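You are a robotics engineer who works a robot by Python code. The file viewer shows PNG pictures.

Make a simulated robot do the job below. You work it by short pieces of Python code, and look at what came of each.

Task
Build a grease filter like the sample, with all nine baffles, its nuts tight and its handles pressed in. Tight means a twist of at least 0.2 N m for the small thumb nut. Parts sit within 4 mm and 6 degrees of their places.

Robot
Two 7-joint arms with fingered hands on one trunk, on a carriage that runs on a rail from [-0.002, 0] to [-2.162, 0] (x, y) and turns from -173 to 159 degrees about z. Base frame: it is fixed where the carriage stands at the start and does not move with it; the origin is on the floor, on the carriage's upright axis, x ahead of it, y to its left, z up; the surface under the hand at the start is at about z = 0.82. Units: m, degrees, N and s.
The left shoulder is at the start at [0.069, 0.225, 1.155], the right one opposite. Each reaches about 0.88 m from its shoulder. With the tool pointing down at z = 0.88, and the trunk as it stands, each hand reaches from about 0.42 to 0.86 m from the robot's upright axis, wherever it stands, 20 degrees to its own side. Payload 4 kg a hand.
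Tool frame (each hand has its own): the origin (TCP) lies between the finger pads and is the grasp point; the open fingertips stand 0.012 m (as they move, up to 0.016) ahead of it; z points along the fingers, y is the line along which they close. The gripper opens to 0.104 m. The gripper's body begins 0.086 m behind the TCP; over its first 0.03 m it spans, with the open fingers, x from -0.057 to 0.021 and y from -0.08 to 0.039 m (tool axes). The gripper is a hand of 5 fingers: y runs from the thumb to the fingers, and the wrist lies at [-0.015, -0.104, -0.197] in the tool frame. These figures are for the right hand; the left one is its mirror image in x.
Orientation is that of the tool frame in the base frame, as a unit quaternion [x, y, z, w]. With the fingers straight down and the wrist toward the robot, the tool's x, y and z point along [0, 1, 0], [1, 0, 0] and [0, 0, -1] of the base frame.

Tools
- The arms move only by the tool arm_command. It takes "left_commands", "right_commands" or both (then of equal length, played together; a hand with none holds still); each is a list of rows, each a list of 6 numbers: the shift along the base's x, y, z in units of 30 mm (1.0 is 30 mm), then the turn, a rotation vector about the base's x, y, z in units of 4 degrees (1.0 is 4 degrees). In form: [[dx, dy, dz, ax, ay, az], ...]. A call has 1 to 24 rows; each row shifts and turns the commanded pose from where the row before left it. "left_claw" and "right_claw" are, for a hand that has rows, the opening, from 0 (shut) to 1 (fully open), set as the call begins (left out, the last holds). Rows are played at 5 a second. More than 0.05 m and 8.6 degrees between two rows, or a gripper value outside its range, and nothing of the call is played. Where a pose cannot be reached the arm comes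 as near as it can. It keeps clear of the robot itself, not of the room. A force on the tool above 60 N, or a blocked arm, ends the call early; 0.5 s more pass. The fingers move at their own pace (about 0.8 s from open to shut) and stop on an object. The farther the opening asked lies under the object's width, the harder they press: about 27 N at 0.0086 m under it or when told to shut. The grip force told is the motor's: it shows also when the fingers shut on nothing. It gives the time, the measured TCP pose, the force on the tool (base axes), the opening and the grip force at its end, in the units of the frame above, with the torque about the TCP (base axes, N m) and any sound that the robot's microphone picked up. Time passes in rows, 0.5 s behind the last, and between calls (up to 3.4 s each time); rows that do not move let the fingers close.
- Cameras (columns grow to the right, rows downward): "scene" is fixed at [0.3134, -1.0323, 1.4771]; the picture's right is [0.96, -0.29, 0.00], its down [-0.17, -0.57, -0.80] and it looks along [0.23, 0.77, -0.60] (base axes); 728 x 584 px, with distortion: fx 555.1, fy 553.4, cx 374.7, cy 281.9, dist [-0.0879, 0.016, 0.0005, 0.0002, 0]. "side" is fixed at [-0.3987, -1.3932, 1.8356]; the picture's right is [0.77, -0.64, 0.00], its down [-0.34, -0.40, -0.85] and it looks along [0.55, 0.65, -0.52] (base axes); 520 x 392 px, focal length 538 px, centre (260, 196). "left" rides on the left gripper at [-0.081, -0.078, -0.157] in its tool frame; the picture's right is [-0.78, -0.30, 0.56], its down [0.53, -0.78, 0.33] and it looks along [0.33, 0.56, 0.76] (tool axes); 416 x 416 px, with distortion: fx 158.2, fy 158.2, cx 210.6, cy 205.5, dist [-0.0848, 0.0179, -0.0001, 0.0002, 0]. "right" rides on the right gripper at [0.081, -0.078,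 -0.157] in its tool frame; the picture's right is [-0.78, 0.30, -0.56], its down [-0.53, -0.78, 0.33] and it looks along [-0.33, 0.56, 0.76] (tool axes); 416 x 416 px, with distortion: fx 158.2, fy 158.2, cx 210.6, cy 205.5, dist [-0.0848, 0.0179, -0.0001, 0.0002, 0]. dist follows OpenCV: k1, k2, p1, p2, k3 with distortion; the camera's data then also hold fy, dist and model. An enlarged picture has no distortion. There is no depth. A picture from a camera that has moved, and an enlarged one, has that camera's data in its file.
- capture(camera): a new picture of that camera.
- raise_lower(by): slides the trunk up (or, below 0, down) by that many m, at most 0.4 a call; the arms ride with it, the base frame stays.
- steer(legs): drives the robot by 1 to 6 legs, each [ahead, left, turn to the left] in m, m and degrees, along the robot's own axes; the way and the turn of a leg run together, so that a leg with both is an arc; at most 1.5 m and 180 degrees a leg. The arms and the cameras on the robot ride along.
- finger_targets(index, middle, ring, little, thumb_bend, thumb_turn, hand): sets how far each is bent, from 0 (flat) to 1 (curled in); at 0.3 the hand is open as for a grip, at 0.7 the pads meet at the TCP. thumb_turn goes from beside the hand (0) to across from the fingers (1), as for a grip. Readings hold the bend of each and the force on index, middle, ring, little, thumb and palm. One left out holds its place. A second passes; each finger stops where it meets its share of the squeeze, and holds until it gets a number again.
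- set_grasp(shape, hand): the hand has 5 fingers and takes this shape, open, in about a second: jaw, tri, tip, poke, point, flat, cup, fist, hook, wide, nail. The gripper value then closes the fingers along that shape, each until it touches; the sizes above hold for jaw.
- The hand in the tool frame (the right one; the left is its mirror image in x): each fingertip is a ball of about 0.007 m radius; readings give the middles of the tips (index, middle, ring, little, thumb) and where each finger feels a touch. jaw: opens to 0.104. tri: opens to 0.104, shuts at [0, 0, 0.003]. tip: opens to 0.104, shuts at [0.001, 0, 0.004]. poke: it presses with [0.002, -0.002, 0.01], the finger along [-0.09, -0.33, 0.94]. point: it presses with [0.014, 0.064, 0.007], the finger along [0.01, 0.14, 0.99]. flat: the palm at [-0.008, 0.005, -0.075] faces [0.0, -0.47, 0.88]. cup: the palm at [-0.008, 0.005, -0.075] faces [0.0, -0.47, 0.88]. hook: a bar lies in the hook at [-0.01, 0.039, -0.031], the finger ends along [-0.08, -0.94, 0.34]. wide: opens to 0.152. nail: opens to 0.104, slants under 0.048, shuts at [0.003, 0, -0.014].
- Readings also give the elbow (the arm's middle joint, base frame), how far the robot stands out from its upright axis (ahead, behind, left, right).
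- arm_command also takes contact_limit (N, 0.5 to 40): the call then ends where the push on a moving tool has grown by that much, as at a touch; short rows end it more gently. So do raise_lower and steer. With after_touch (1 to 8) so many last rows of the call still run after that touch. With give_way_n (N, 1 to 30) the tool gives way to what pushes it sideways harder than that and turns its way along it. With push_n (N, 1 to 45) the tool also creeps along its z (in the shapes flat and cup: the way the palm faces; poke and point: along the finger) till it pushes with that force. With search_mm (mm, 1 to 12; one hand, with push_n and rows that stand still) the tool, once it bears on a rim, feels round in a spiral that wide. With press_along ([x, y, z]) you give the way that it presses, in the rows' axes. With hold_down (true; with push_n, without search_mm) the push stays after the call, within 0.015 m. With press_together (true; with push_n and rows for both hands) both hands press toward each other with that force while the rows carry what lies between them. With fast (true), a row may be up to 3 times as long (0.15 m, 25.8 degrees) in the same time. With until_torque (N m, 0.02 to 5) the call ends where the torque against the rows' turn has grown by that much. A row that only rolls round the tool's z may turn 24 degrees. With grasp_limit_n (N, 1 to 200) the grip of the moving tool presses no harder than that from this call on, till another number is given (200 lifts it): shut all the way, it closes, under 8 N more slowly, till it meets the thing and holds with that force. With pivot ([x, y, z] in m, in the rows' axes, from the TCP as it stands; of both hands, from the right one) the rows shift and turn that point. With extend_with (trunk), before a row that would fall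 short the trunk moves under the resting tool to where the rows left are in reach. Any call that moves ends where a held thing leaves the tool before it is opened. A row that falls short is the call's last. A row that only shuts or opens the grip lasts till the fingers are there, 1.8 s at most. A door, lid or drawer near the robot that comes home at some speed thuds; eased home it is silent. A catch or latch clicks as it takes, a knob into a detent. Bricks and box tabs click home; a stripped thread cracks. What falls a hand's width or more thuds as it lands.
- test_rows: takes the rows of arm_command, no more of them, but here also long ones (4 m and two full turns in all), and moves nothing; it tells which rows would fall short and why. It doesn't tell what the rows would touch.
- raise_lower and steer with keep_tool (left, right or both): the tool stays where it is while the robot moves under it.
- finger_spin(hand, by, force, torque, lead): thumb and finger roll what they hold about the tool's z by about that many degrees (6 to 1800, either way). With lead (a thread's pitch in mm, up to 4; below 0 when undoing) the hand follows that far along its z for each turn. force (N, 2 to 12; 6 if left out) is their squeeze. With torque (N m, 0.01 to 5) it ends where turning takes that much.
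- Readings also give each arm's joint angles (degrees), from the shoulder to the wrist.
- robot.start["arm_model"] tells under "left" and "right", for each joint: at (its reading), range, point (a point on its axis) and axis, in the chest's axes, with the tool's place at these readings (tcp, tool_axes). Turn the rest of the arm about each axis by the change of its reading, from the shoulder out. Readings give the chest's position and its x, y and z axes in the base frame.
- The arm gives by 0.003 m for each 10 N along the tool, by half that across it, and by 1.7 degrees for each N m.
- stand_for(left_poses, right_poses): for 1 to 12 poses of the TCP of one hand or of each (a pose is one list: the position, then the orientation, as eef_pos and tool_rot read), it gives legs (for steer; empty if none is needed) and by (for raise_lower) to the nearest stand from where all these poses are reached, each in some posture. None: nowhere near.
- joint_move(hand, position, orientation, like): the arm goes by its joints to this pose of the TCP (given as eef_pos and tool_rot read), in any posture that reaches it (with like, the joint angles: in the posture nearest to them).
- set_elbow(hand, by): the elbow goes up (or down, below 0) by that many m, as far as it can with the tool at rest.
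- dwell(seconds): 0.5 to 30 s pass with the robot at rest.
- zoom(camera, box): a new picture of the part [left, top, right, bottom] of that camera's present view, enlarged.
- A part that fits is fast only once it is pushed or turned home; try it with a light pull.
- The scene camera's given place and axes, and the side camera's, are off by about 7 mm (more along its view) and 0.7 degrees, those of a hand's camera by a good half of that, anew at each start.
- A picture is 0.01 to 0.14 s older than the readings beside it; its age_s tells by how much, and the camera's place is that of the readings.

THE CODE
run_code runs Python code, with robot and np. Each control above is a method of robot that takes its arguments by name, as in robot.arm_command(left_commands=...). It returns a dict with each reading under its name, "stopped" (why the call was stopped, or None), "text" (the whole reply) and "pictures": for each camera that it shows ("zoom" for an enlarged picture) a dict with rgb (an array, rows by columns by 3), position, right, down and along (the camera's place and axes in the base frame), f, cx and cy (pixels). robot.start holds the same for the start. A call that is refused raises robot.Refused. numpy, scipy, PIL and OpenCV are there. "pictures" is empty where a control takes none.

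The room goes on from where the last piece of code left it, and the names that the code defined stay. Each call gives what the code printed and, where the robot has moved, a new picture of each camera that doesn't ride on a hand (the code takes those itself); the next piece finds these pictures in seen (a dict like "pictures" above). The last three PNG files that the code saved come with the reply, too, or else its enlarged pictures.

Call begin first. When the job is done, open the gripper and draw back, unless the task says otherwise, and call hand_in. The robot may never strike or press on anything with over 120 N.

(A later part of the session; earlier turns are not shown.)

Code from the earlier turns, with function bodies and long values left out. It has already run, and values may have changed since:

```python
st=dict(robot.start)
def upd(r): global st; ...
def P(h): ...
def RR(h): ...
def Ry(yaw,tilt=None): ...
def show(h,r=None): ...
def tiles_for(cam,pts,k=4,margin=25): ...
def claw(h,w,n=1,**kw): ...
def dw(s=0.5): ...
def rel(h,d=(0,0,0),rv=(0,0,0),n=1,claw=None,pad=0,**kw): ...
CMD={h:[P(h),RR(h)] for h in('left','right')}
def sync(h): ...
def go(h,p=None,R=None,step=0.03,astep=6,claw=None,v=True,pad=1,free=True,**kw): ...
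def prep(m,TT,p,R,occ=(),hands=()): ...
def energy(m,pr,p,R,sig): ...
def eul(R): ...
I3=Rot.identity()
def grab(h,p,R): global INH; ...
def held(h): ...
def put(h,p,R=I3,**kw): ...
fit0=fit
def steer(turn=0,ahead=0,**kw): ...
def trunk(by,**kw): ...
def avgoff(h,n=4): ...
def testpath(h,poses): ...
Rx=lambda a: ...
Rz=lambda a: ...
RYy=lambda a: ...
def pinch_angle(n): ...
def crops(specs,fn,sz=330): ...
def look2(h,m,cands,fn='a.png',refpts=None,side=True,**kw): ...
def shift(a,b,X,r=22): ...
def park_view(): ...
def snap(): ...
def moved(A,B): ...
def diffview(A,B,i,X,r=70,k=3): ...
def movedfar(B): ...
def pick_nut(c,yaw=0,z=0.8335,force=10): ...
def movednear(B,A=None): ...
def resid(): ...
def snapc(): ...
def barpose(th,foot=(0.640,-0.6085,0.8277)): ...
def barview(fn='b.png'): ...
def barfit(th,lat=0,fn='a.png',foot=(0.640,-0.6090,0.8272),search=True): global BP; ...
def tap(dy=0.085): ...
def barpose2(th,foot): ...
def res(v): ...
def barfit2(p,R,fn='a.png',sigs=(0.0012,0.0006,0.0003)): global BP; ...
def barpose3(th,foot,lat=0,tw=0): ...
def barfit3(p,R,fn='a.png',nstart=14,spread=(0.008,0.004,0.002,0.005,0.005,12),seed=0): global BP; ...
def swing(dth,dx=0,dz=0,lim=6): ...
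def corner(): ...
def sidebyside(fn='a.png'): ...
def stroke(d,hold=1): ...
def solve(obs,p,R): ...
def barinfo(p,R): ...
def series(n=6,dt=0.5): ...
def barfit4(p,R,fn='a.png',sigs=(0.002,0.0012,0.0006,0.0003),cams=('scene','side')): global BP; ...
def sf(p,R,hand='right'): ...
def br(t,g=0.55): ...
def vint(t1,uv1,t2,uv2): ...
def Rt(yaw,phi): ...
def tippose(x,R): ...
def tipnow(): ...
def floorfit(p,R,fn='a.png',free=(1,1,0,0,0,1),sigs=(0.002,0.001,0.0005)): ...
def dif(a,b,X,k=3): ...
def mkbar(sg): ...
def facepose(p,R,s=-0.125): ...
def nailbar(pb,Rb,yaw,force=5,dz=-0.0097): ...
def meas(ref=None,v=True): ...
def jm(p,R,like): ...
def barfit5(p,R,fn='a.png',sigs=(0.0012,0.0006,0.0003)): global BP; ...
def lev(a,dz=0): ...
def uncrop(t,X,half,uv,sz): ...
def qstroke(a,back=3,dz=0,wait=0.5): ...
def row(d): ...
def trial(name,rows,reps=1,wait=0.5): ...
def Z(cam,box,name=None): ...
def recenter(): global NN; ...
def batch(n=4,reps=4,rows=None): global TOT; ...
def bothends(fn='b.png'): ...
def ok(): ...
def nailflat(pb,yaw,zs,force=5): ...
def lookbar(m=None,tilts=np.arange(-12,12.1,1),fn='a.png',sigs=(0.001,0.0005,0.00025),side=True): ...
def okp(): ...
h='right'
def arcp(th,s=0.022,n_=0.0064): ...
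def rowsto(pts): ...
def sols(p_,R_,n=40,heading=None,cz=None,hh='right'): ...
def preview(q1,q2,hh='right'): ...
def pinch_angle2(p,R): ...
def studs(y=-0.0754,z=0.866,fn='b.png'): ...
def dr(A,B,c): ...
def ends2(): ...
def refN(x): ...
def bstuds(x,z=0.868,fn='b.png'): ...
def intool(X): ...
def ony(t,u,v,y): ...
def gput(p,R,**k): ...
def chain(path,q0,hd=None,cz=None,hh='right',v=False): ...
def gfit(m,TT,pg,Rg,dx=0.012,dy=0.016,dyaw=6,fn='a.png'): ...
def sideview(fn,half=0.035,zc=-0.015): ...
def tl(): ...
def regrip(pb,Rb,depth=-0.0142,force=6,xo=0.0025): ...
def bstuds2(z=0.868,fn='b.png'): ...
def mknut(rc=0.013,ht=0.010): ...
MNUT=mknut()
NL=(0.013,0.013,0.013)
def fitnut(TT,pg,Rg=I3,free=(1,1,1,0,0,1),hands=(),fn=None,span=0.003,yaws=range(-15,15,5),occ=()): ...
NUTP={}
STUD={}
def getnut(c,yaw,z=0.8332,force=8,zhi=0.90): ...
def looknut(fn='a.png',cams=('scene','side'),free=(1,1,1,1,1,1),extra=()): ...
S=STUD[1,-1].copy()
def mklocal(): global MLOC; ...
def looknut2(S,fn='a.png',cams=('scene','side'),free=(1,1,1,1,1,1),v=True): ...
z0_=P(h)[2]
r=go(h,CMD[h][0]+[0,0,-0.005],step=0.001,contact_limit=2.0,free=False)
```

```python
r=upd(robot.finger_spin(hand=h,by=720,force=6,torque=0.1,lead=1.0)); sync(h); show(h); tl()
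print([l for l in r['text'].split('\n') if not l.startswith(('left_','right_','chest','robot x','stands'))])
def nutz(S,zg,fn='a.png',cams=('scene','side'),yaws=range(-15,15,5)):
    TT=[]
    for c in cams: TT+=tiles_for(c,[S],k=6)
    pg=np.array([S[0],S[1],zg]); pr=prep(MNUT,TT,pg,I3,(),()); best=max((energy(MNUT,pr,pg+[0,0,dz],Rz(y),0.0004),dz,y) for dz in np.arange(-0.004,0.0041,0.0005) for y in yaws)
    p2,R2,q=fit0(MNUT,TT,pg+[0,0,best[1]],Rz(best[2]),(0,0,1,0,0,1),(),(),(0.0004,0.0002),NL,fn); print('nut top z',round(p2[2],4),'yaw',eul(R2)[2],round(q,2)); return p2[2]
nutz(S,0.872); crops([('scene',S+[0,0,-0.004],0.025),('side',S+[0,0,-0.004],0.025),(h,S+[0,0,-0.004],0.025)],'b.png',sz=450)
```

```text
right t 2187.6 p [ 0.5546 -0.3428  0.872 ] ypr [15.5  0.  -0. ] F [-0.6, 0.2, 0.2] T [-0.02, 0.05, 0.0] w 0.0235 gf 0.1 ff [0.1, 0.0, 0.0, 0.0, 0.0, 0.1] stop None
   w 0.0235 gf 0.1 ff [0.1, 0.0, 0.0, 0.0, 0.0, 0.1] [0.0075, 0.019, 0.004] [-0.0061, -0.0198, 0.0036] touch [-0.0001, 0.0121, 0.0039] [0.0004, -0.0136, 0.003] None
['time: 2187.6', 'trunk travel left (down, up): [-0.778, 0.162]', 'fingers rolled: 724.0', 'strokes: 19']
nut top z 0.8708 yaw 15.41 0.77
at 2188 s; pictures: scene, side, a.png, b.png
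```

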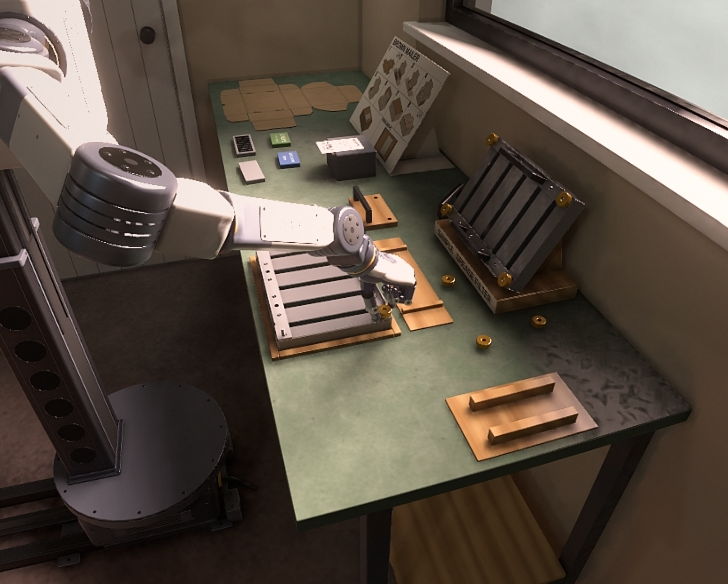

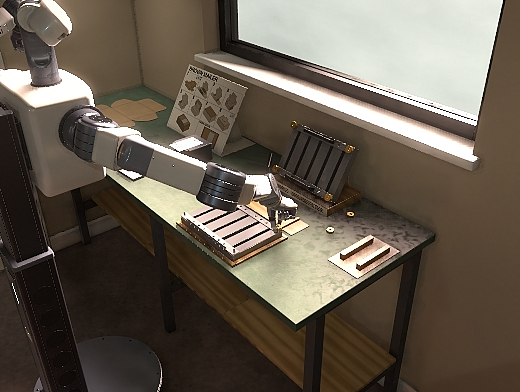

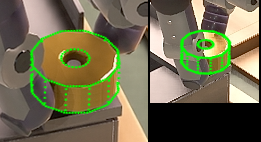

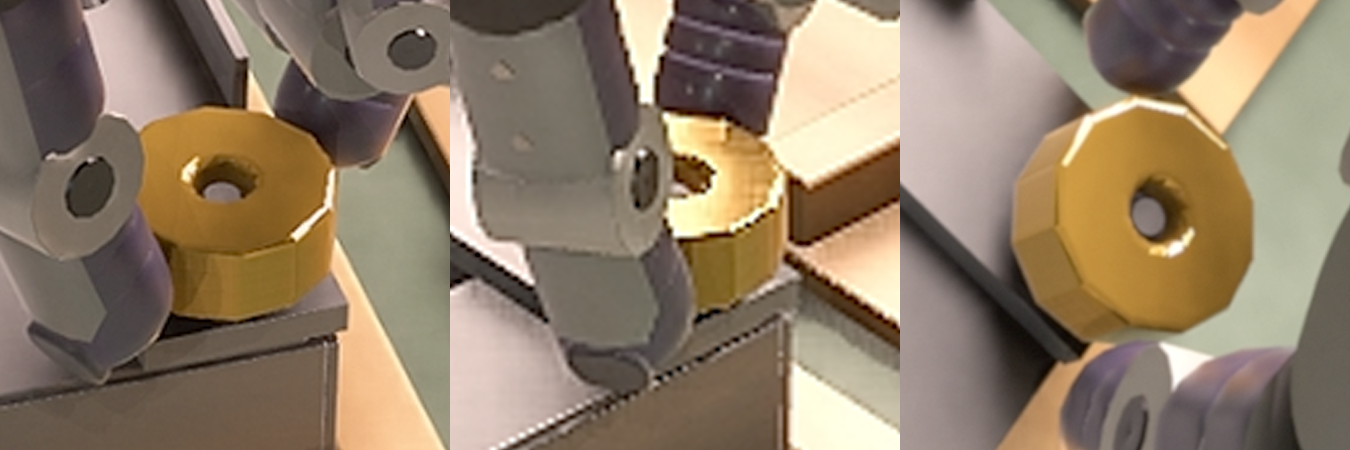

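```python
def centre_on(S,z,yaw):
    Rg=Ry(yaw); tg=np.array([S[0],S[1],z])-Rg.apply([0.0004,-0.001,0])
    go(h,tg,Rg,step=0.003,v=False); o=P(h)-CMD[h][0]; show(h)
def spin(by,force=6,torque=0.1,lead=1.0):
    r=upd(robot.finger_spin(hand=h,by=by,force=force,torque=torque,lead=lead)); sync(h); show(h)
    print([l for l in r['text'].split('\n') if not l.startswith(('left_','right_','chest','robot x','stands','trunk'))]); return r
centre_on(S,0.8695,15.5)
r=spin(1080)
nutz(S,0.869); crops([('scene',S+[0,0,-0.004],0.025),('side',S+[0,0,-0.004],0.025),(h,S+[0,0,-0.004],0.025)],'b.png',sz=450)
```

```text
right t 2188.6 p [ 0.5567 -0.3443  0.8679] ypr [15.5  0.  -0. ] F [-0.4, -0.1, -0.2] T [0.0, 0.02, -0.02] w 0.0263 gf 0.1 ff [0.0, 0.0, 0.1, 0.0, 0.1, 0.1] stop None
right t 2230.4 p [ 0.5545 -0.3478  0.8658] ypr [-35.   -0.3   0.2] F [0.0, 0.3, 0.0] T [0.0, -0.01, -0.04] w 0.0311 gf 0.1 ff [0.0, 0.0, 0.1, 0.0, 0.0, 0.0] stop the twist at the wrist rose to the torque asked for
['time: 2230.4', 'fingers rolled: 490.0', 'strokes: 13', 'stopped: the twist at the wrist rose to the torque asked for']
nut top z 0.8697 yaw 10.44 0.89
at 2230 s; pictures: scene, side, a.png, b.png
```

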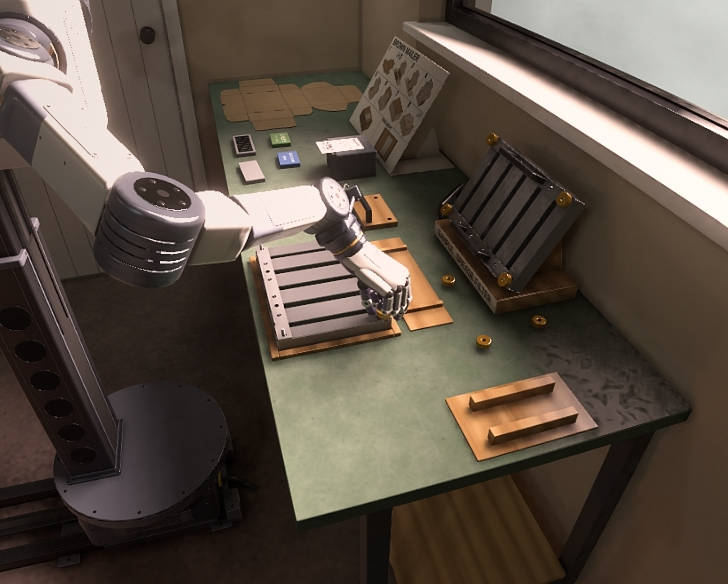

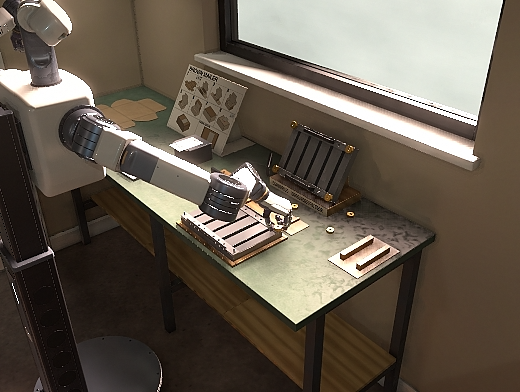

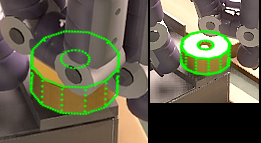

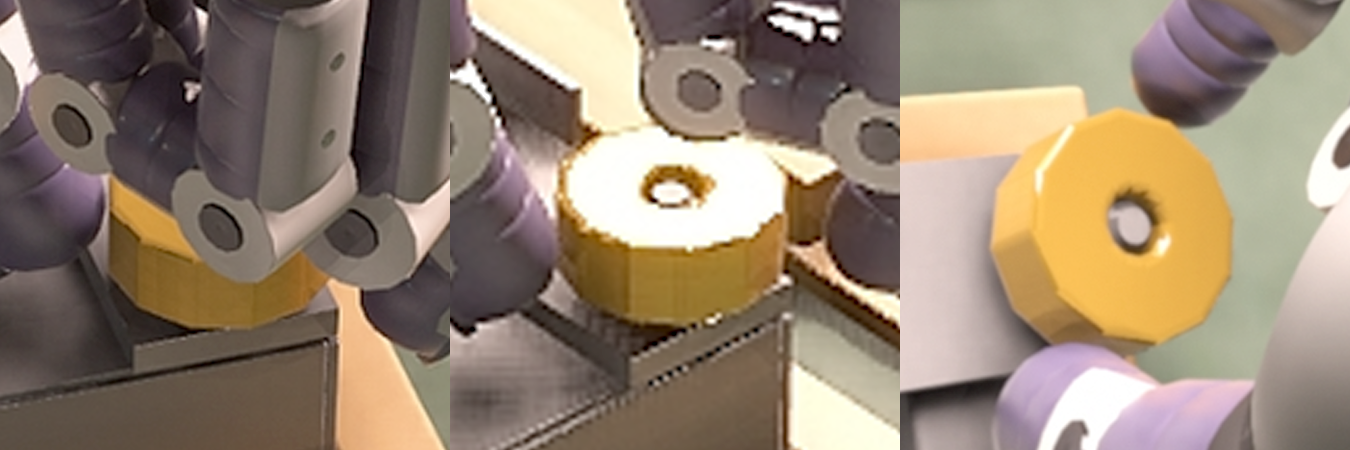

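```python
claw(h,0.038,2); go(h,CMD[h][0]+[0,0,0.02],step=0.005,contact_limit=3,free=False,v=False); go(h,[0.60,-0.38,0.93],Ry(0)); print(st[h+'_joint angles'],st[h+'_elbow'])
for b in (1,-1):
    S_=STUD[-1,b]
    testpath(h,[([0.707,-0.43,0.833],Ry(4)),([0.707,-0.43,0.91],Ry(4)),([S_[0],S_[1],0.91],Ry(15)),([S_[0],S_[1],0.868],Ry(15)),([S_[0],S_[1],0.868],Ry(-60))])
    print(chain([([0.55,-0.3,0.91],Ry(10)),([S_[0],S_[1],0.91],Ry(15)),([S_[0],S_[1],0.868],Ry(15)),([S_[0],S_[1],0.868],Ry(-20)),([S_[0],S_[1],0.868],Ry(-60))],st[h+'_joint angles'],v=True))
```

```text
right t 2234.1 p [ 0.6003 -0.3809  0.9311] ypr [ 0.2  0.2 -0.2] F [0.1, -0.4, -0.2] T [0.0, -0.04, 0.0] w 0.0384 gf 0.0 ff [0.0, 0.0, 0.0, 0.0, 0.0, 0.0] stop None
[69.5, 64.2, -88.6, 92.0, 55.4, -43.0, 42.0] [0.219, -0.5263, 1.2261]
every row is in reach
   [ 65.  64. -89. 105.  45. -43.  48.] 0.0 [ 0.214 -0.523  1.212]
   [ 52.  41. -91. 134.  15. -83.  79.] 0.0 [ 0.275 -0.436  1.116]
   [ 48.  41. -94. 128.   9. -78.  80.] 0.0 [ 0.265 -0.434  1.101]
   [  40.   29.  -86.  124.    6. -107.  103.] 0.0 [ 0.263 -0.373  1.047]
   [  64.   16. -106.  112.   46. -115.  161.] 0.0 [ 0.363 -0.301  1.132]
((0, np.float64(0.0)), np.float64(1.047), array([  64.,   16., -106.,  112.,   46., -115.,  161.]))
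every row is in reach
   [ 65.  64. -89. 105.  45. -43.  48.] 0.0 [ 0.214 -0.523  1.212]
   [ 58.  91. -97. 129.  30. -32.  54.] 0.0 [ 0.073 -0.565  1.273]
   [ 54.  86. -99. 124.  18. -29.  64.] 0.0 [ 0.093 -0.563  1.256]
   [ 50.  79. -96. 130.   9. -62. 101.] 0.0 [ 0.124 -0.555  1.227]
   [ 48.  66. -90. 127.  23. -95. 130.] 0.0 [ 0.178 -0.529  1.18 ]
((0, np.float64(14.0)), np.float64(1.18), array([ 48.,  66., -90., 127.,  23., -95., 130.]))
at 2234 s; pictures: scene, side
```

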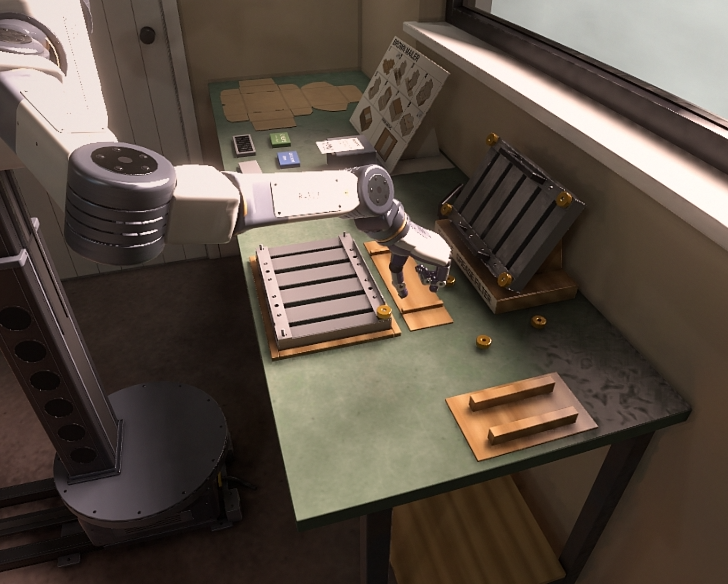

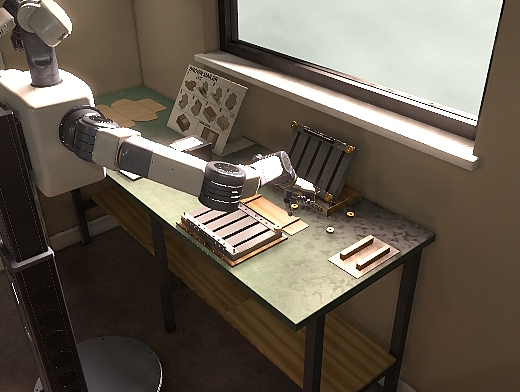

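```python
def above(S,yaw,cams=('scene','side')):
    go(h,[CMD[h][0][0],CMD[h][0][1],0.915],v=False)
    put(h,S+[0,0,0.046],Rz(yaw),step=0.02); print(st[h+'_joint angles'],st[h+'_elbow'], st[h+" joints allow a turn about the tool's z of"]); tl()
    go(h,S+[0,0,0.0145+0.005]-Ry(yaw).apply([0,-0.001,-0.001]),Ry(yaw),step=0.006,free=False,v=False); dw()
    return looknut2(S,cams=cams)
c,yw=NUTP[2]; S=STUD[-1,1].copy(); S[2]=0.868
if getnut(c,yw):
    pn,Rn=above(S,22)
    crops([('scene',S+[0,0,0.004],0.025),('side',S+[0,0,0.004],0.025),(h,S+[0,0,0.0],0.025)],'b.png',sz=450)
```

```text
[68.4, 45.8, -83.6, 51.0, 83.6, -36.6, 1.3] [0.3004, -0.4581, 1.1934]
[[ 0.0014 -0.0004  0.0007]
 [ 0.0002  0.0003  0.0008]
 [ 0.0007  0.0002 -0.0008]]
right t 2242.1 p [ 0.7057 -0.4304  0.8329] ypr [3.8 0.1 0.2] F [0.5, 0.2, 0.1] T [-0.01, -0.01, 0.02] w 0.0364 gf 0.0 ff [0.0, 0.0, 0.0, 0.0, 0.1, 0.0] stop None
right t 2244.2 p [ 0.7059 -0.4307  0.8333] ypr [3.8 0.1 0.2] F [-0.4, 0.9, -0.8] T [-0.01, -0.03, 0.03] w 0.0196 gf 7.6 ff [7.5, 0.0, 0.0, 0.0, 7.6, 0.0] stop None
   w 0.0196 gf 7.6 ff [7.5, 0.0, 0.0, 0.0, 7.6, 0.0] [-0.0006, 0.0167, 0.004] [-0.0002, -0.0187, 0.0032] touch [0.0005, 0.0121, 0.0046] [-0.0006, -0.0137, 0.0036] None
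right t 2246.2 p [ 0.7075 -0.4309  0.8851] ypr [3.6 0.1 0.2] F [-0.5, 0.1, -1.3] T [0.0, -0.02, 0.02] w 0.0196 gf 7.8 ff [7.7, 0.0, 0.0, 0.1, 7.6, 0.0] stop None
   w 0.0196 gf 7.8 ff [7.7, 0.0, 0.0, 0.1, 7.6, 0.0] [-0.0006, 0.0167, 0.004] [-0.0002, -0.0187, 0.0032] touch [0.0006, 0.0118, 0.0038] [-0.0004, -0.0138, 0.0028] None
right t 2253.2 p [ 0.3767 -0.0758  0.9138] ypr [22.   0.2  0.4] F [-0.6, -0.4, 0.1] T [0.0, 0.03, -0.01] w 0.0192 gf 7.8 ff [7.3, 0.0, 0.1, 0.0, 7.3, 0.0] stop None
[55.0, 44.0, -93.3, 134.0, 17.6, -75.5, 74.1] [0.2747, -0.4494, 1.1355] [90.0, -250.0]
   w 0.0192 gf 7.8 ff [7.3, 0.0, 0.1, 0.0, 7.3, 0.0] [-0.0006, 0.0167, 0.004] [-0.0002, -0.0187, 0.0032] touch [-0.0003, 0.0122, 0.0038] [-0.0005, -0.0129, 0.0028] None
hand cam off [ 1.08 -2.83  0.  ] 1.1
nut top [ 0.9  0.7 17. ] bottom [0.1 0.3 2.5] [-0.05  3.42 30.55] 0.86 in hand [ 0.0006  0.0004 -0.0001]
at 2255 s; pictures: scene, side, c.png, a.png, b.png
```

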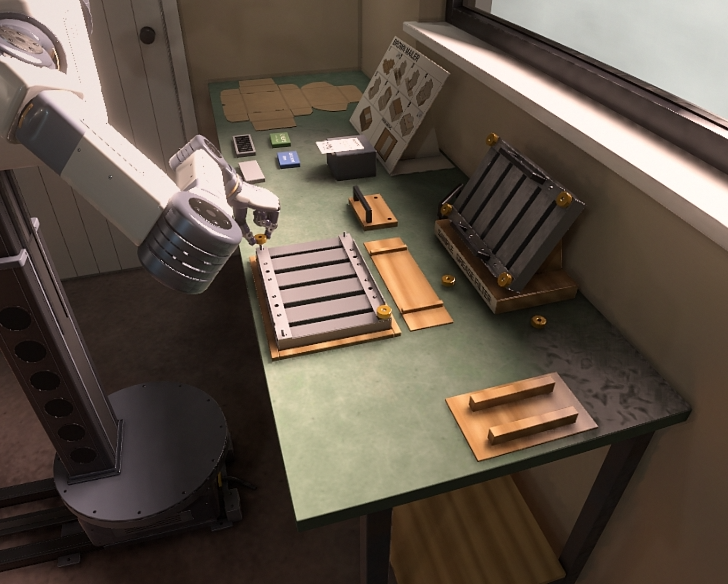

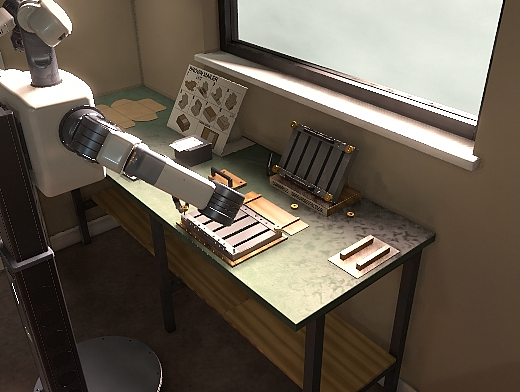

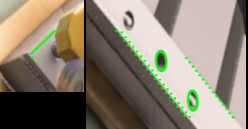

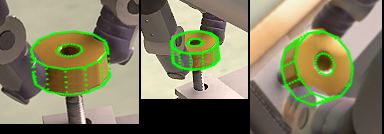

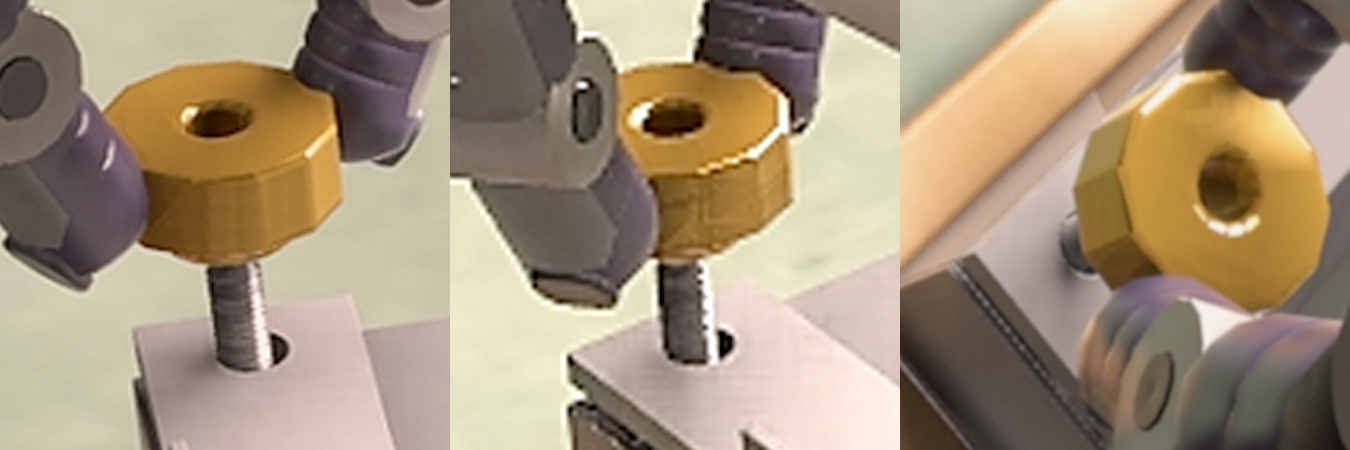

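```python
def seat(S):
    p,R=held(h)
    r=go(h,CMD[h][0]+[0,0,(S[2]+0.0042)-p[2]],step=0.001,contact_limit=2.0,free=False)
    dw(0.8); show(h); tl()
    grab(h,P(h)+RR(h).apply([0,-0.001,-0.001]),R)
    pn,Rn=looknut2(S,v=False)
    crops([('scene',S+[0,0,-0.002],0.025),('side',S+[0,0,-0.002],0.025),(h,S+[0,0,-0.002],0.025)],'b.png',sz=450)
rel(h,[-0.0003,-0.0003,0],n=1,pad=1); seat(S)
```

```text
right t 2258.3 p [ 0.3787 -0.0744  0.872 ] ypr [21.9 -0.2 -0.4] F [-0.4, -0.2, -1.1] T [-0.01, 0.0, 0.01] w 0.0205 gf 8.0 ff [7.7, 0.0, 0.0, 0.0, 7.7, 0.0] stop None
right t 2259.1 p [ 0.3786 -0.0745  0.8721] ypr [21.9 -0.2 -0.4] F [0.7, 1.4, -1.0] T [-0.01, -0.02, 0.0] w 0.0201 gf 7.6 ff [7.8, 0.1, 0.1, 0.0, 7.5, 0.0] stop None
   w 0.0201 gf 7.6 ff [7.8, 0.1, 0.1, 0.0, 7.5, 0.0] [0.0004, 0.017, 0.0043] [0.0007, -0.0176, 0.0025] touch [0.0004, 0.0122, 0.0037] [-0.0001, -0.0114, 0.0033] None
hand cam off [ 0.9  -0.72  0.  ] 1.2
nut top [1.  1.5 3.8] bottom [  0.2   1.4 -10.6] [ 0.79  3.14 24.52] 0.84 in hand [0.0013 0.0012 0.0003]
at 2259 s; pictures: scene, side, a.png, b.png
```

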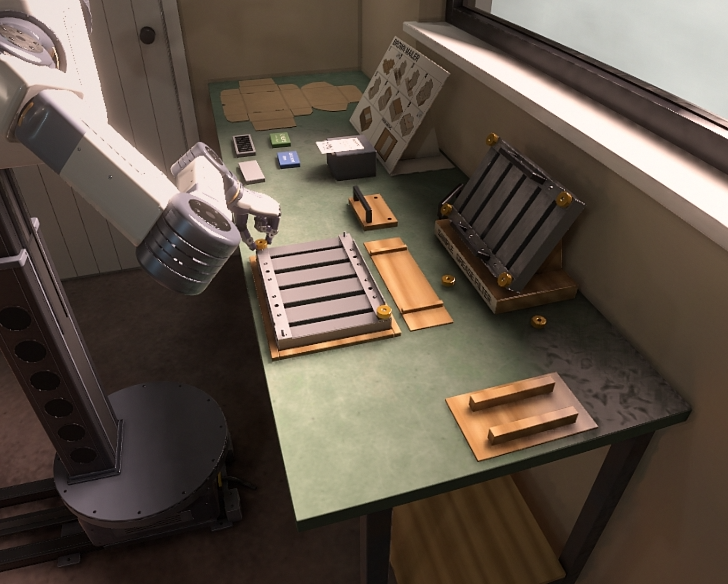

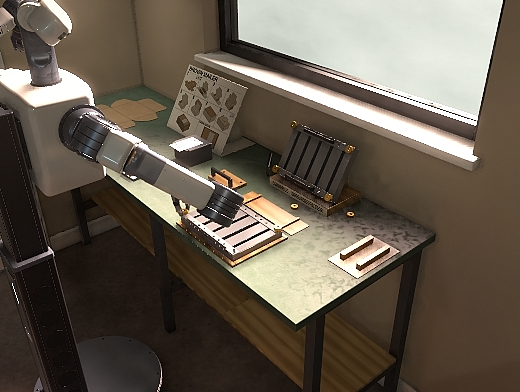

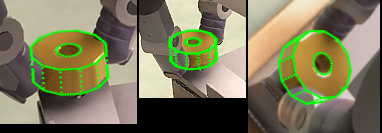

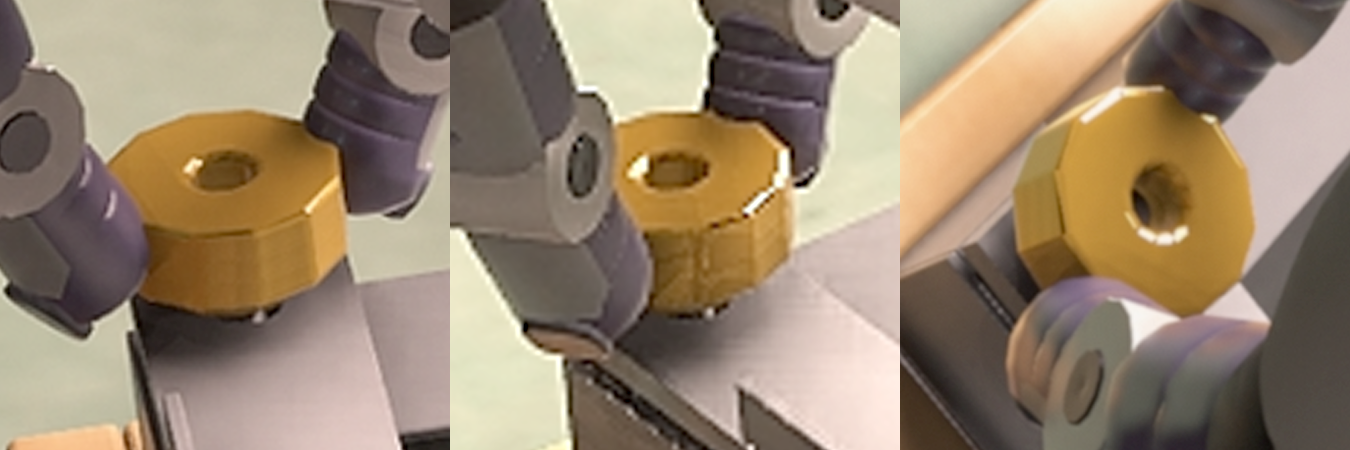

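```python
r=go(h,CMD[h][0]+[0,0,-0.0015],step=0.0005,contact_limit=2.0,free=False); dw(0.8); show(h)
z1=nutz(S,0.872)
r=spin(360,torque=0.1); z2=nutz(S,0.871)
crops([('scene',S+[0,0,-0.002],0.025),('side',S+[0,0,-0.002],0.025),(h,S+[0,0,-0.002],0.025)],'b.png',sz=450)
```

```text
right t 2260.3 p [ 0.3786 -0.0745  0.8719] ypr [21.9 -0.2 -0.4] F [0.2, -0.6, 0.8] T [0.04, -0.03, 0.03] w 0.0204 gf 7.7 ff [7.9, 0.0, 0.0, 0.1, 7.6, 0.1] stop stopped in row 3 (right hand): the force on the tool changed by as much as was asked; the commanded pose now lies on the row's line, as far along as the tool got
right t 2261.2 p [ 0.3786 -0.0743  0.8719] ypr [21.9 -0.2 -0.4] F [-0.5, -0.3, 0.6] T [-0.02, -0.01, 0.01] w 0.0197 gf 8.5 ff [7.8, 0.1, 0.0, 0.0, 7.7, 0.0] stop None
nut top z 0.8729 yaw -5.85 0.83
right t 2281.8 p [ 0.3772 -0.075   0.8704] ypr [21.9 -0.2 -0.4] F [0.0, -0.2, 0.6] T [-0.01, 0.04, -0.04] w 0.0246 gf 0.1 ff [0.0, 0.1, 0.0, 0.0, 0.0, 0.2] stop None
['time: 2281.8', 'fingers rolled: 362.0', 'strokes: 10']
nut top z 0.8715 yaw -0.95 0.75
at 2282 s; pictures: scene, side, a.png, b.png
```

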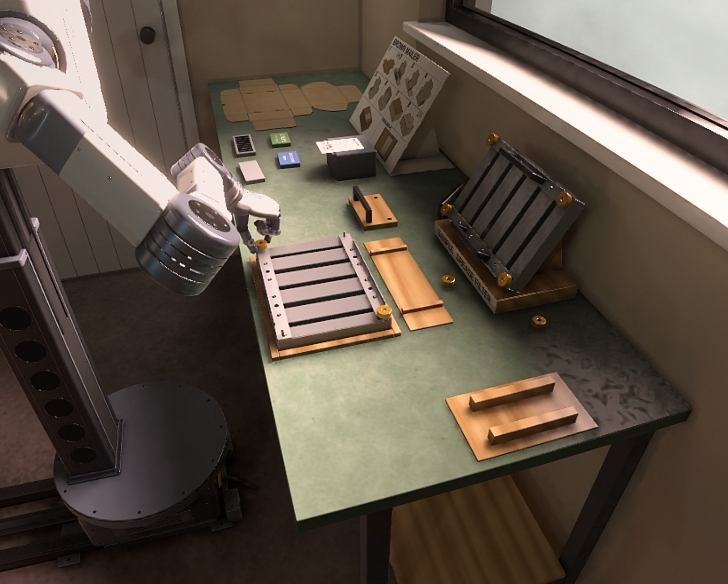

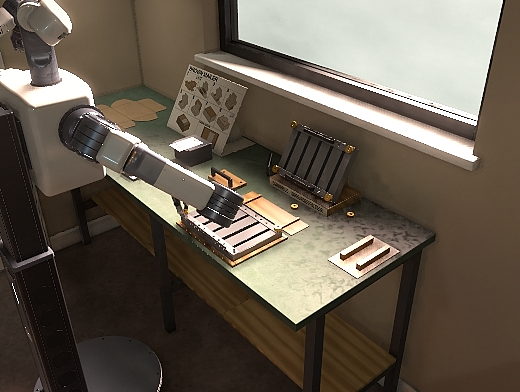

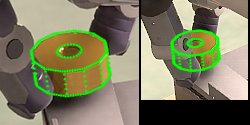

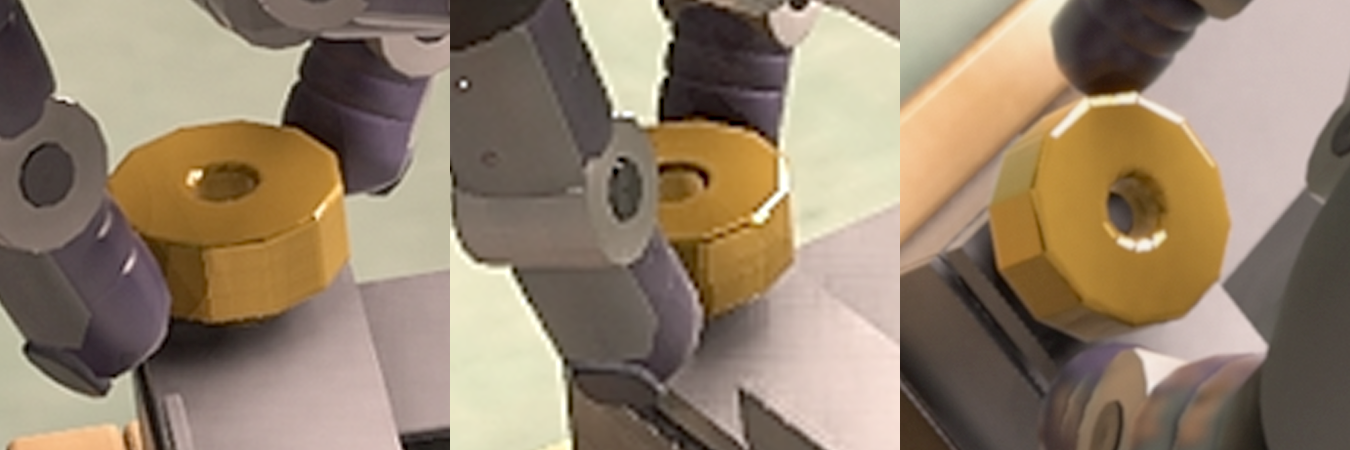

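```python
r=spin(1080,torque=0.1); z2=nutz(S,0.870)
crops([('scene',S+[0,0,-0.004],0.025),('side',S+[0,0,-0.004],0.025),(h,S+[0,0,-0.004],0.025)],'b.png',sz=450); print(st[h+'_joint angles'],st[h+'_elbow'])
```

```text
right t 2356.9 p [ 0.3805 -0.0748  0.8668] ypr [-8.2 -0.1  0.7] F [-0.3, 0.3, 0.6] T [0.02, 0.01, -0.01] w 0.0319 gf 0.1 ff [0.0, 0.1, 0.1, 0.0, 0.1, 0.0] stop the twist at the wrist rose to the torque asked for
['time: 2356.9', 'fingers rolled: 799.0', 'strokes: 22', 'stopped: the twist at the wrist rose to the torque asked for']
nut top z 0.8689 yaw -3.56 0.59
[35.7, 32.6, -82.3, 125.8, 2.4, -97.4, 90.1] [0.2373, -0.3946, 1.0445]
at 2357 s; pictures: scene, side, a.png, b.png
```

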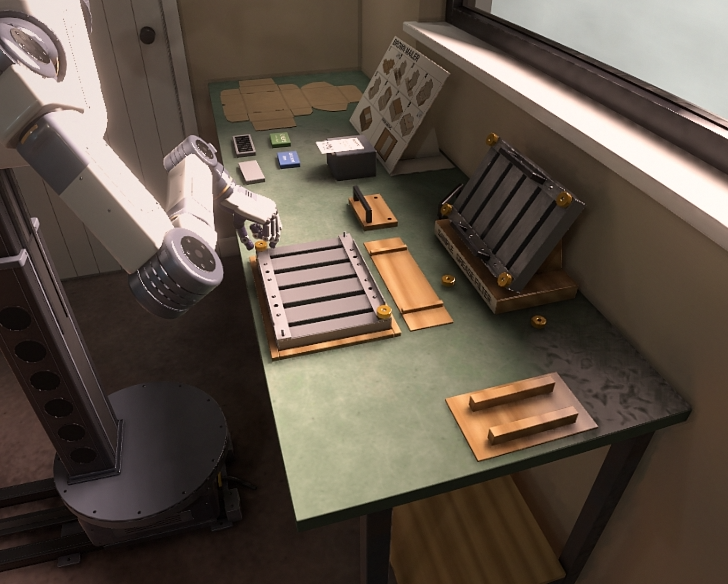

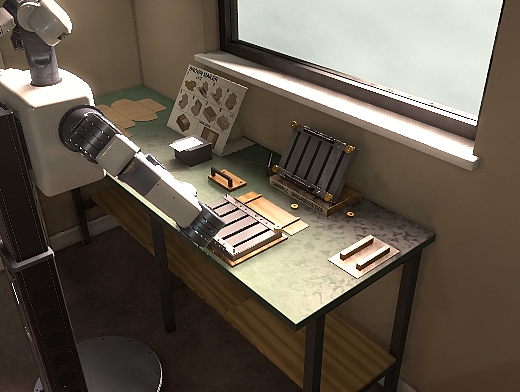

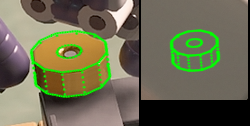

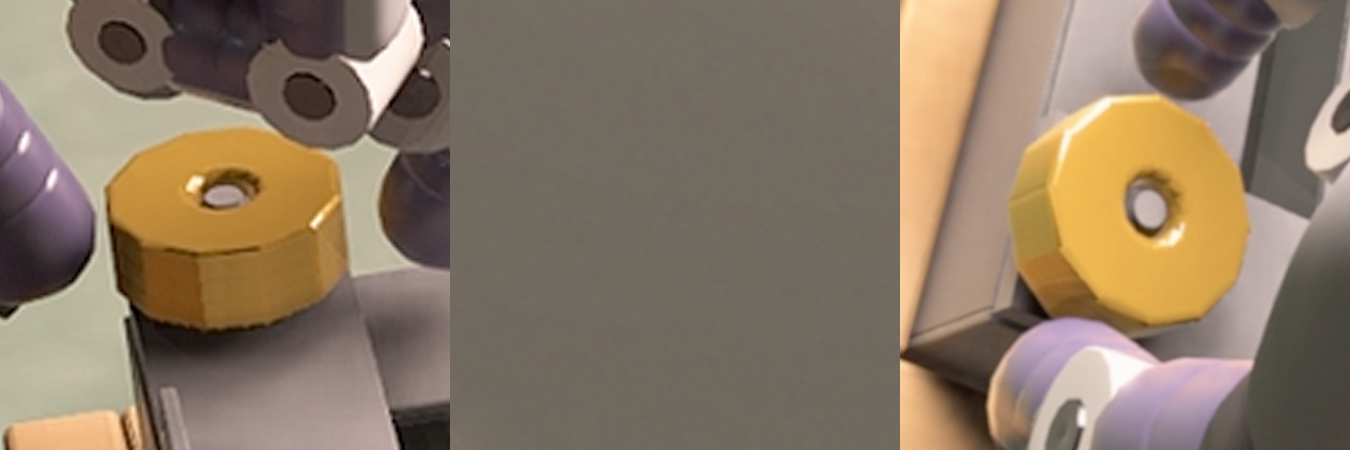

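```python
claw(h,0.038,2); go(h,CMD[h][0]+[0,0,0.02],step=0.005,contact_limit=3,free=False,v=False); go(h,[0.45,-0.12,0.94],Ry(5),v=False); go(h,[0.56,-0.30,0.98],Ry(0)); print(st[h+'_joint angles'],st[h+'_elbow'])
P4=[([0.62,-0.27,0.95],Ry(-40)),([0.68,-0.25,0.91],Ry(-80)),([0.7178,-0.2487,0.833],Ry(-80)),([0.68,-0.25,0.91],Ry(-80)),([0.6,-0.15,0.915],Ry(-20)),([0.554,-0.074,0.87],Ry(20)),([0.554,-0.074,0.867],Ry(-50))]
P3=[([0.7,-0.42,0.92],Ry(7)),([0.8285,-0.4096,0.87],Ry(7)),([0.8285,-0.4096,0.833],Ry(7))]
for hd in (0,10,20):
    for cz in (1.12,1.18,1.24):
        a4=chain(P4,st[h+'_joint angles'],hd,cz); a3=chain(P3,st[h+'_joint angles'],hd,cz); print(hd,cz,np.round(a4[0],1),a4[1],'|',np.round(a3[0],1),a3[1],a3[2])
```

```text
right t 2362.7 p [ 0.5617 -0.299   0.982 ] ypr [-0.2  0.1 -0.1] F [0.8, 1.1, -0.2] T [0.01, 0.03, -0.01] w 0.0395 gf 0.0 ff [0.0, 0.0, 0.0, 0.0, 0.0, 0.0] stop None
[53.6, 61.7, -63.1, 109.4, 45.2, -64.0, 49.6] [0.2111, -0.5175, 1.1867]
0 1.12 [0. 0.] 1.022 | [24.4  5. ] 1.053 [ 79.  20. -53.   7.  72. -44. -28.]
0 1.18 [0. 0.] 1.035 | [32.5  5. ] 1.091 [ 74.  20. -54.   7.  76. -37. -30.]
0 1.24 [0. 4.] 1.043 | [45.2  5. ] 1.129 [ 68.  19. -54.   7.  78. -30. -32.]
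10 1.12 [0. 0.] 1.051 | [3.5 5. ] 1.067 [ 78.  32. -51.   7.  75. -50. -31.]
10 1.18 [0. 0.] 1.053 | [11.  5.] 1.102 [ 72.  32. -51.   7.  79. -43. -34.]
10 1.24 [0. 1.] 1.04 | [22.9  5. ] 1.131 [ 66.  31. -50.   7.  81. -35. -36.]
20 1.12 [0. 0.] 1.065 | [ 0. 32.] 1.054 [ 68.  58. -59.  34.  84. -51. -17.]
20 1.18 [0. 0.] 1.062 | [ 0. 22.] 1.091 [ 64.  52. -58.  24.  89. -45. -25.]
20 1.24 [0. 0.] 1.059 | [6.1 5. ] 1.132 [ 63.  43. -54.   7.  95. -40. -40.]
at 2363 s; pictures: scene, side
```

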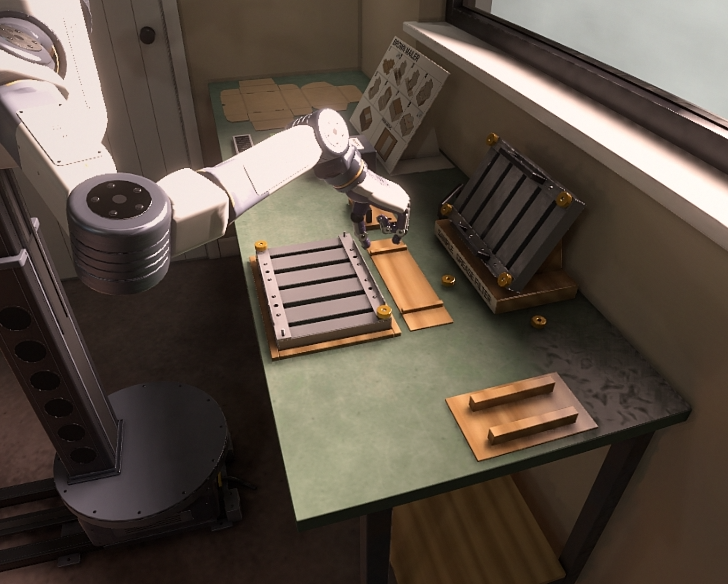

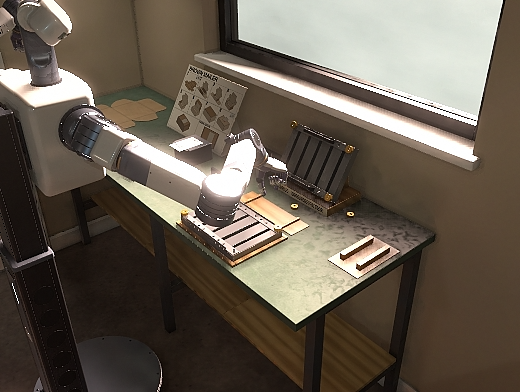

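```python
go(h,[0.57,-0.34,1.02],Ry(-20)); steer(12); trunk(-0.03); show(h)
go(h,[0.62,-0.27,0.95],Ry(-40)); print(st[h+'_joint angles'],st[h+'_elbow'])
testpath(h,P4[1:]); print(chain(P4,st[h+'_joint angles'],v=True))
```

```text
right t 2364.0 p [ 0.5697 -0.3391  1.0191] ypr [-20.   -0.3   0. ] F [0.6, 0.9, -0.1] T [0.02, 0.02, -0.03] w 0.0395 gf 0.0 ff [0.0, 0.0, 0.0, 0.0, 0.1, 0.0] stop None
[-0.0001, -0.0034, 11.4] None
[]
[-0.0018, -0.0004, 1.2564] None
[]
right t 2366.4 p [ 0.6275 -0.2124  0.9915] ypr [-8.2 -0.1  0.1] F [-0.6, 0.8, -0.3] T [0.01, 0.0, 0.06] w 0.0395 gf 0.1 ff [0.0, 0.0, 0.1, 0.0, 0.1, 0.1] stop None
right t 2368.0 p [ 0.6197 -0.2686  0.95  ] ypr [-40.1  -0.2   0.1] F [1.0, 0.1, -0.4] T [-0.01, 0.02, 0.02] w 0.0395 gf 0.1 ff [0.0, 0.1, 0.0, 0.1, 0.0, 0.0] stop None
[52.0, 59.6, -60.3, 105.3, 34.3, -91.9, 91.5] [0.321, -0.4549, 1.1488]
every row is in reach
   [ 52.  60. -60. 105.  34. -92.  91.] 0.0 [ 0.319 -0.455  1.149]
   [  58.   36.  -60.   72.   29. -108.  114.] 0.0 [ 0.39  -0.341  1.113]
   [ 58.  26. -62.  48.  26. -93. 111.] 0.0 [ 0.403 -0.285  1.098]
   [  58.   36.  -59.   72.   29. -108.  114.] 0.0 [ 0.39  -0.341  1.112]
   [ 53.  50. -68. 108.  29. -87.  87.] 0.0 [ 0.348 -0.412  1.121]
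   [ 51.  51. -76. 111.  30. -62.  61.] 0.0 [ 0.34  -0.417  1.116]
   [  47.   28.  -67.   99.   20. -113.  114.] 0.0 [ 0.365 -0.304  1.05 ]
((0, np.float64(2.0)), np.float64(1.05), array([  47.,   28.,  -67.,   99.,   20., -113.,  114.]))
at 2368 s; pictures: scene, side
```

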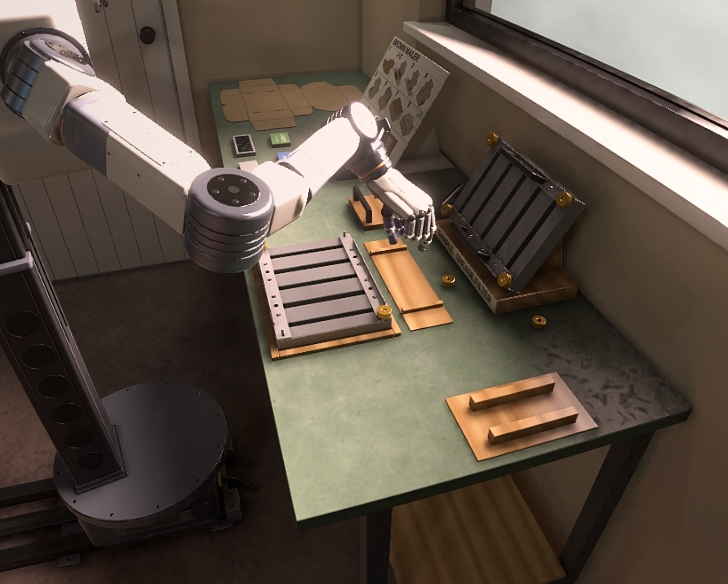

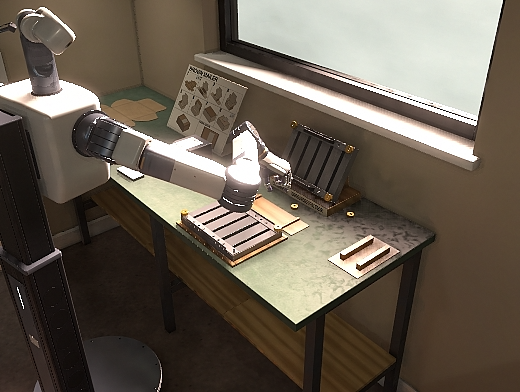

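```python
c,yw=NUTP[4]; yw4=yw-90; Rg=Ry(yw4); xy=(np.array(c)-Rg.apply([0.0003,-0.001,0]))[:2]
go(h,[0.68,xy[1],0.91],Rg,claw=0.036/0.104,v=False); go(h,[0.685,xy[1],0.855],step=0.012)
r=go(h,[xy[0],xy[1],0.853],step=0.004,contact_limit=2.5,free=False)
if not r['stopped']:
    o=avgoff(h,3)
    r=go(h,np.array([xy[0],xy[1],0.8332])-o,step=0.003,contact_limit=3,free=False)
    crops([('scene',c+[0.01,0,0.02],0.06),('side',c+[0.01,0,0.02],0.06),(h,c,0.03)],'b.png',sz=450)
    if P(h)[2]<0.836:
        claw(h,0.0,4,grasp_limit_n=8); show(h); tl()
        CMD[h][0]=CMD[h][0]+o; grab(h,c,Rz(yw4))
        go(h,CMD[h][0]+[-0.004,0,0.016],step=0.006,v=False,free=False); go(h,CMD[h][0]+[-0.03,0,0.02],step=0.01,free=False); go(h,CMD[h][0]+[-0.02,0,0.04]); tl()
```

```text
right t 2371.4 p [ 0.6858 -0.2498  0.8541] ypr [-79.7  -0.1   0. ] F [-0.8, 0.4, 0.5] T [-0.01, -0.01, -0.02] w 0.0358 gf 0.1 ff [0.0, 0.1, 0.0, 0.0, 0.0, 0.0] stop None
right t 2373.7 p [ 0.7179 -0.2508  0.8521] ypr [-79.7   0.   -0. ] F [-0.4, -0.2, -0.3] T [0.0, 0.01, 0.01] w 0.0358 gf 0.1 ff [0.1, 0.0, 0.0, 0.0, 0.0, 0.0] stop None
[[ 0.0003  0.0001  0.0009]
 [ 0.0003  0.0014  0.0005]
 [-0.0008  0.001  -0.0016]]
right t 2379.1 p [ 0.7203 -0.2503  0.8336] ypr [-79.8  -0.1   0. ] F [1.2, 0.3, 0.3] T [0.02, 0.0, 0.01] w 0.0358 gf 0.1 ff [0.0, 0.1, 0.0, 0.0, 0.0, 0.0] stop None
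right t 2381.0 p [ 0.7204 -0.2503  0.8334] ypr [-79.7  -0.1   0. ] F [-0.3, 0.9, -0.5] T [0.01, -0.01, 0.0] w 0.021 gf 3.2 ff [3.5, 0.0, 0.1, 0.1, 3.7, 0.0] stop None
   w 0.021 gf 3.2 ff [3.5, 0.0, 0.1, 0.1, 3.7, 0.0] [0.0002, 0.0184, 0.0036] [0.0002, -0.0171, 0.0028] touch [0.0018, 0.0138, 0.0036] [0.0013, -0.0112, 0.0025] None
right t 2383.3 p [ 0.6844 -0.2496  0.8692] ypr [-79.9   0.1   0.1] F [0.3, 0.0, -0.6] T [0.01, 0.03, 0.01] w 0.0212 gf 3.8 ff [3.7, 0.0, 0.0, 0.0, 3.8, 0.0] stop None
right t 2384.3 p [ 0.6638 -0.2496  0.9073] ypr [-79.9   0.1   0.1] F [0.6, -0.4, 0.1] T [0.0, 0.0, 0.01] w 0.0197 gf 3.3 ff [3.4, 0.0, 0.1, 0.0, 3.7, 0.0] stop None
   w 0.0197 gf 3.3 ff [3.4, 0.0, 0.1, 0.0, 3.7, 0.0] [0.0002, 0.0184, 0.0036] [0.0008, -0.017, 0.0025] touch [0.002, 0.0139, 0.0042] [0.0019, -0.0112, 0.0021] None
at 2384 s; pictures: scene, side, b.png
```

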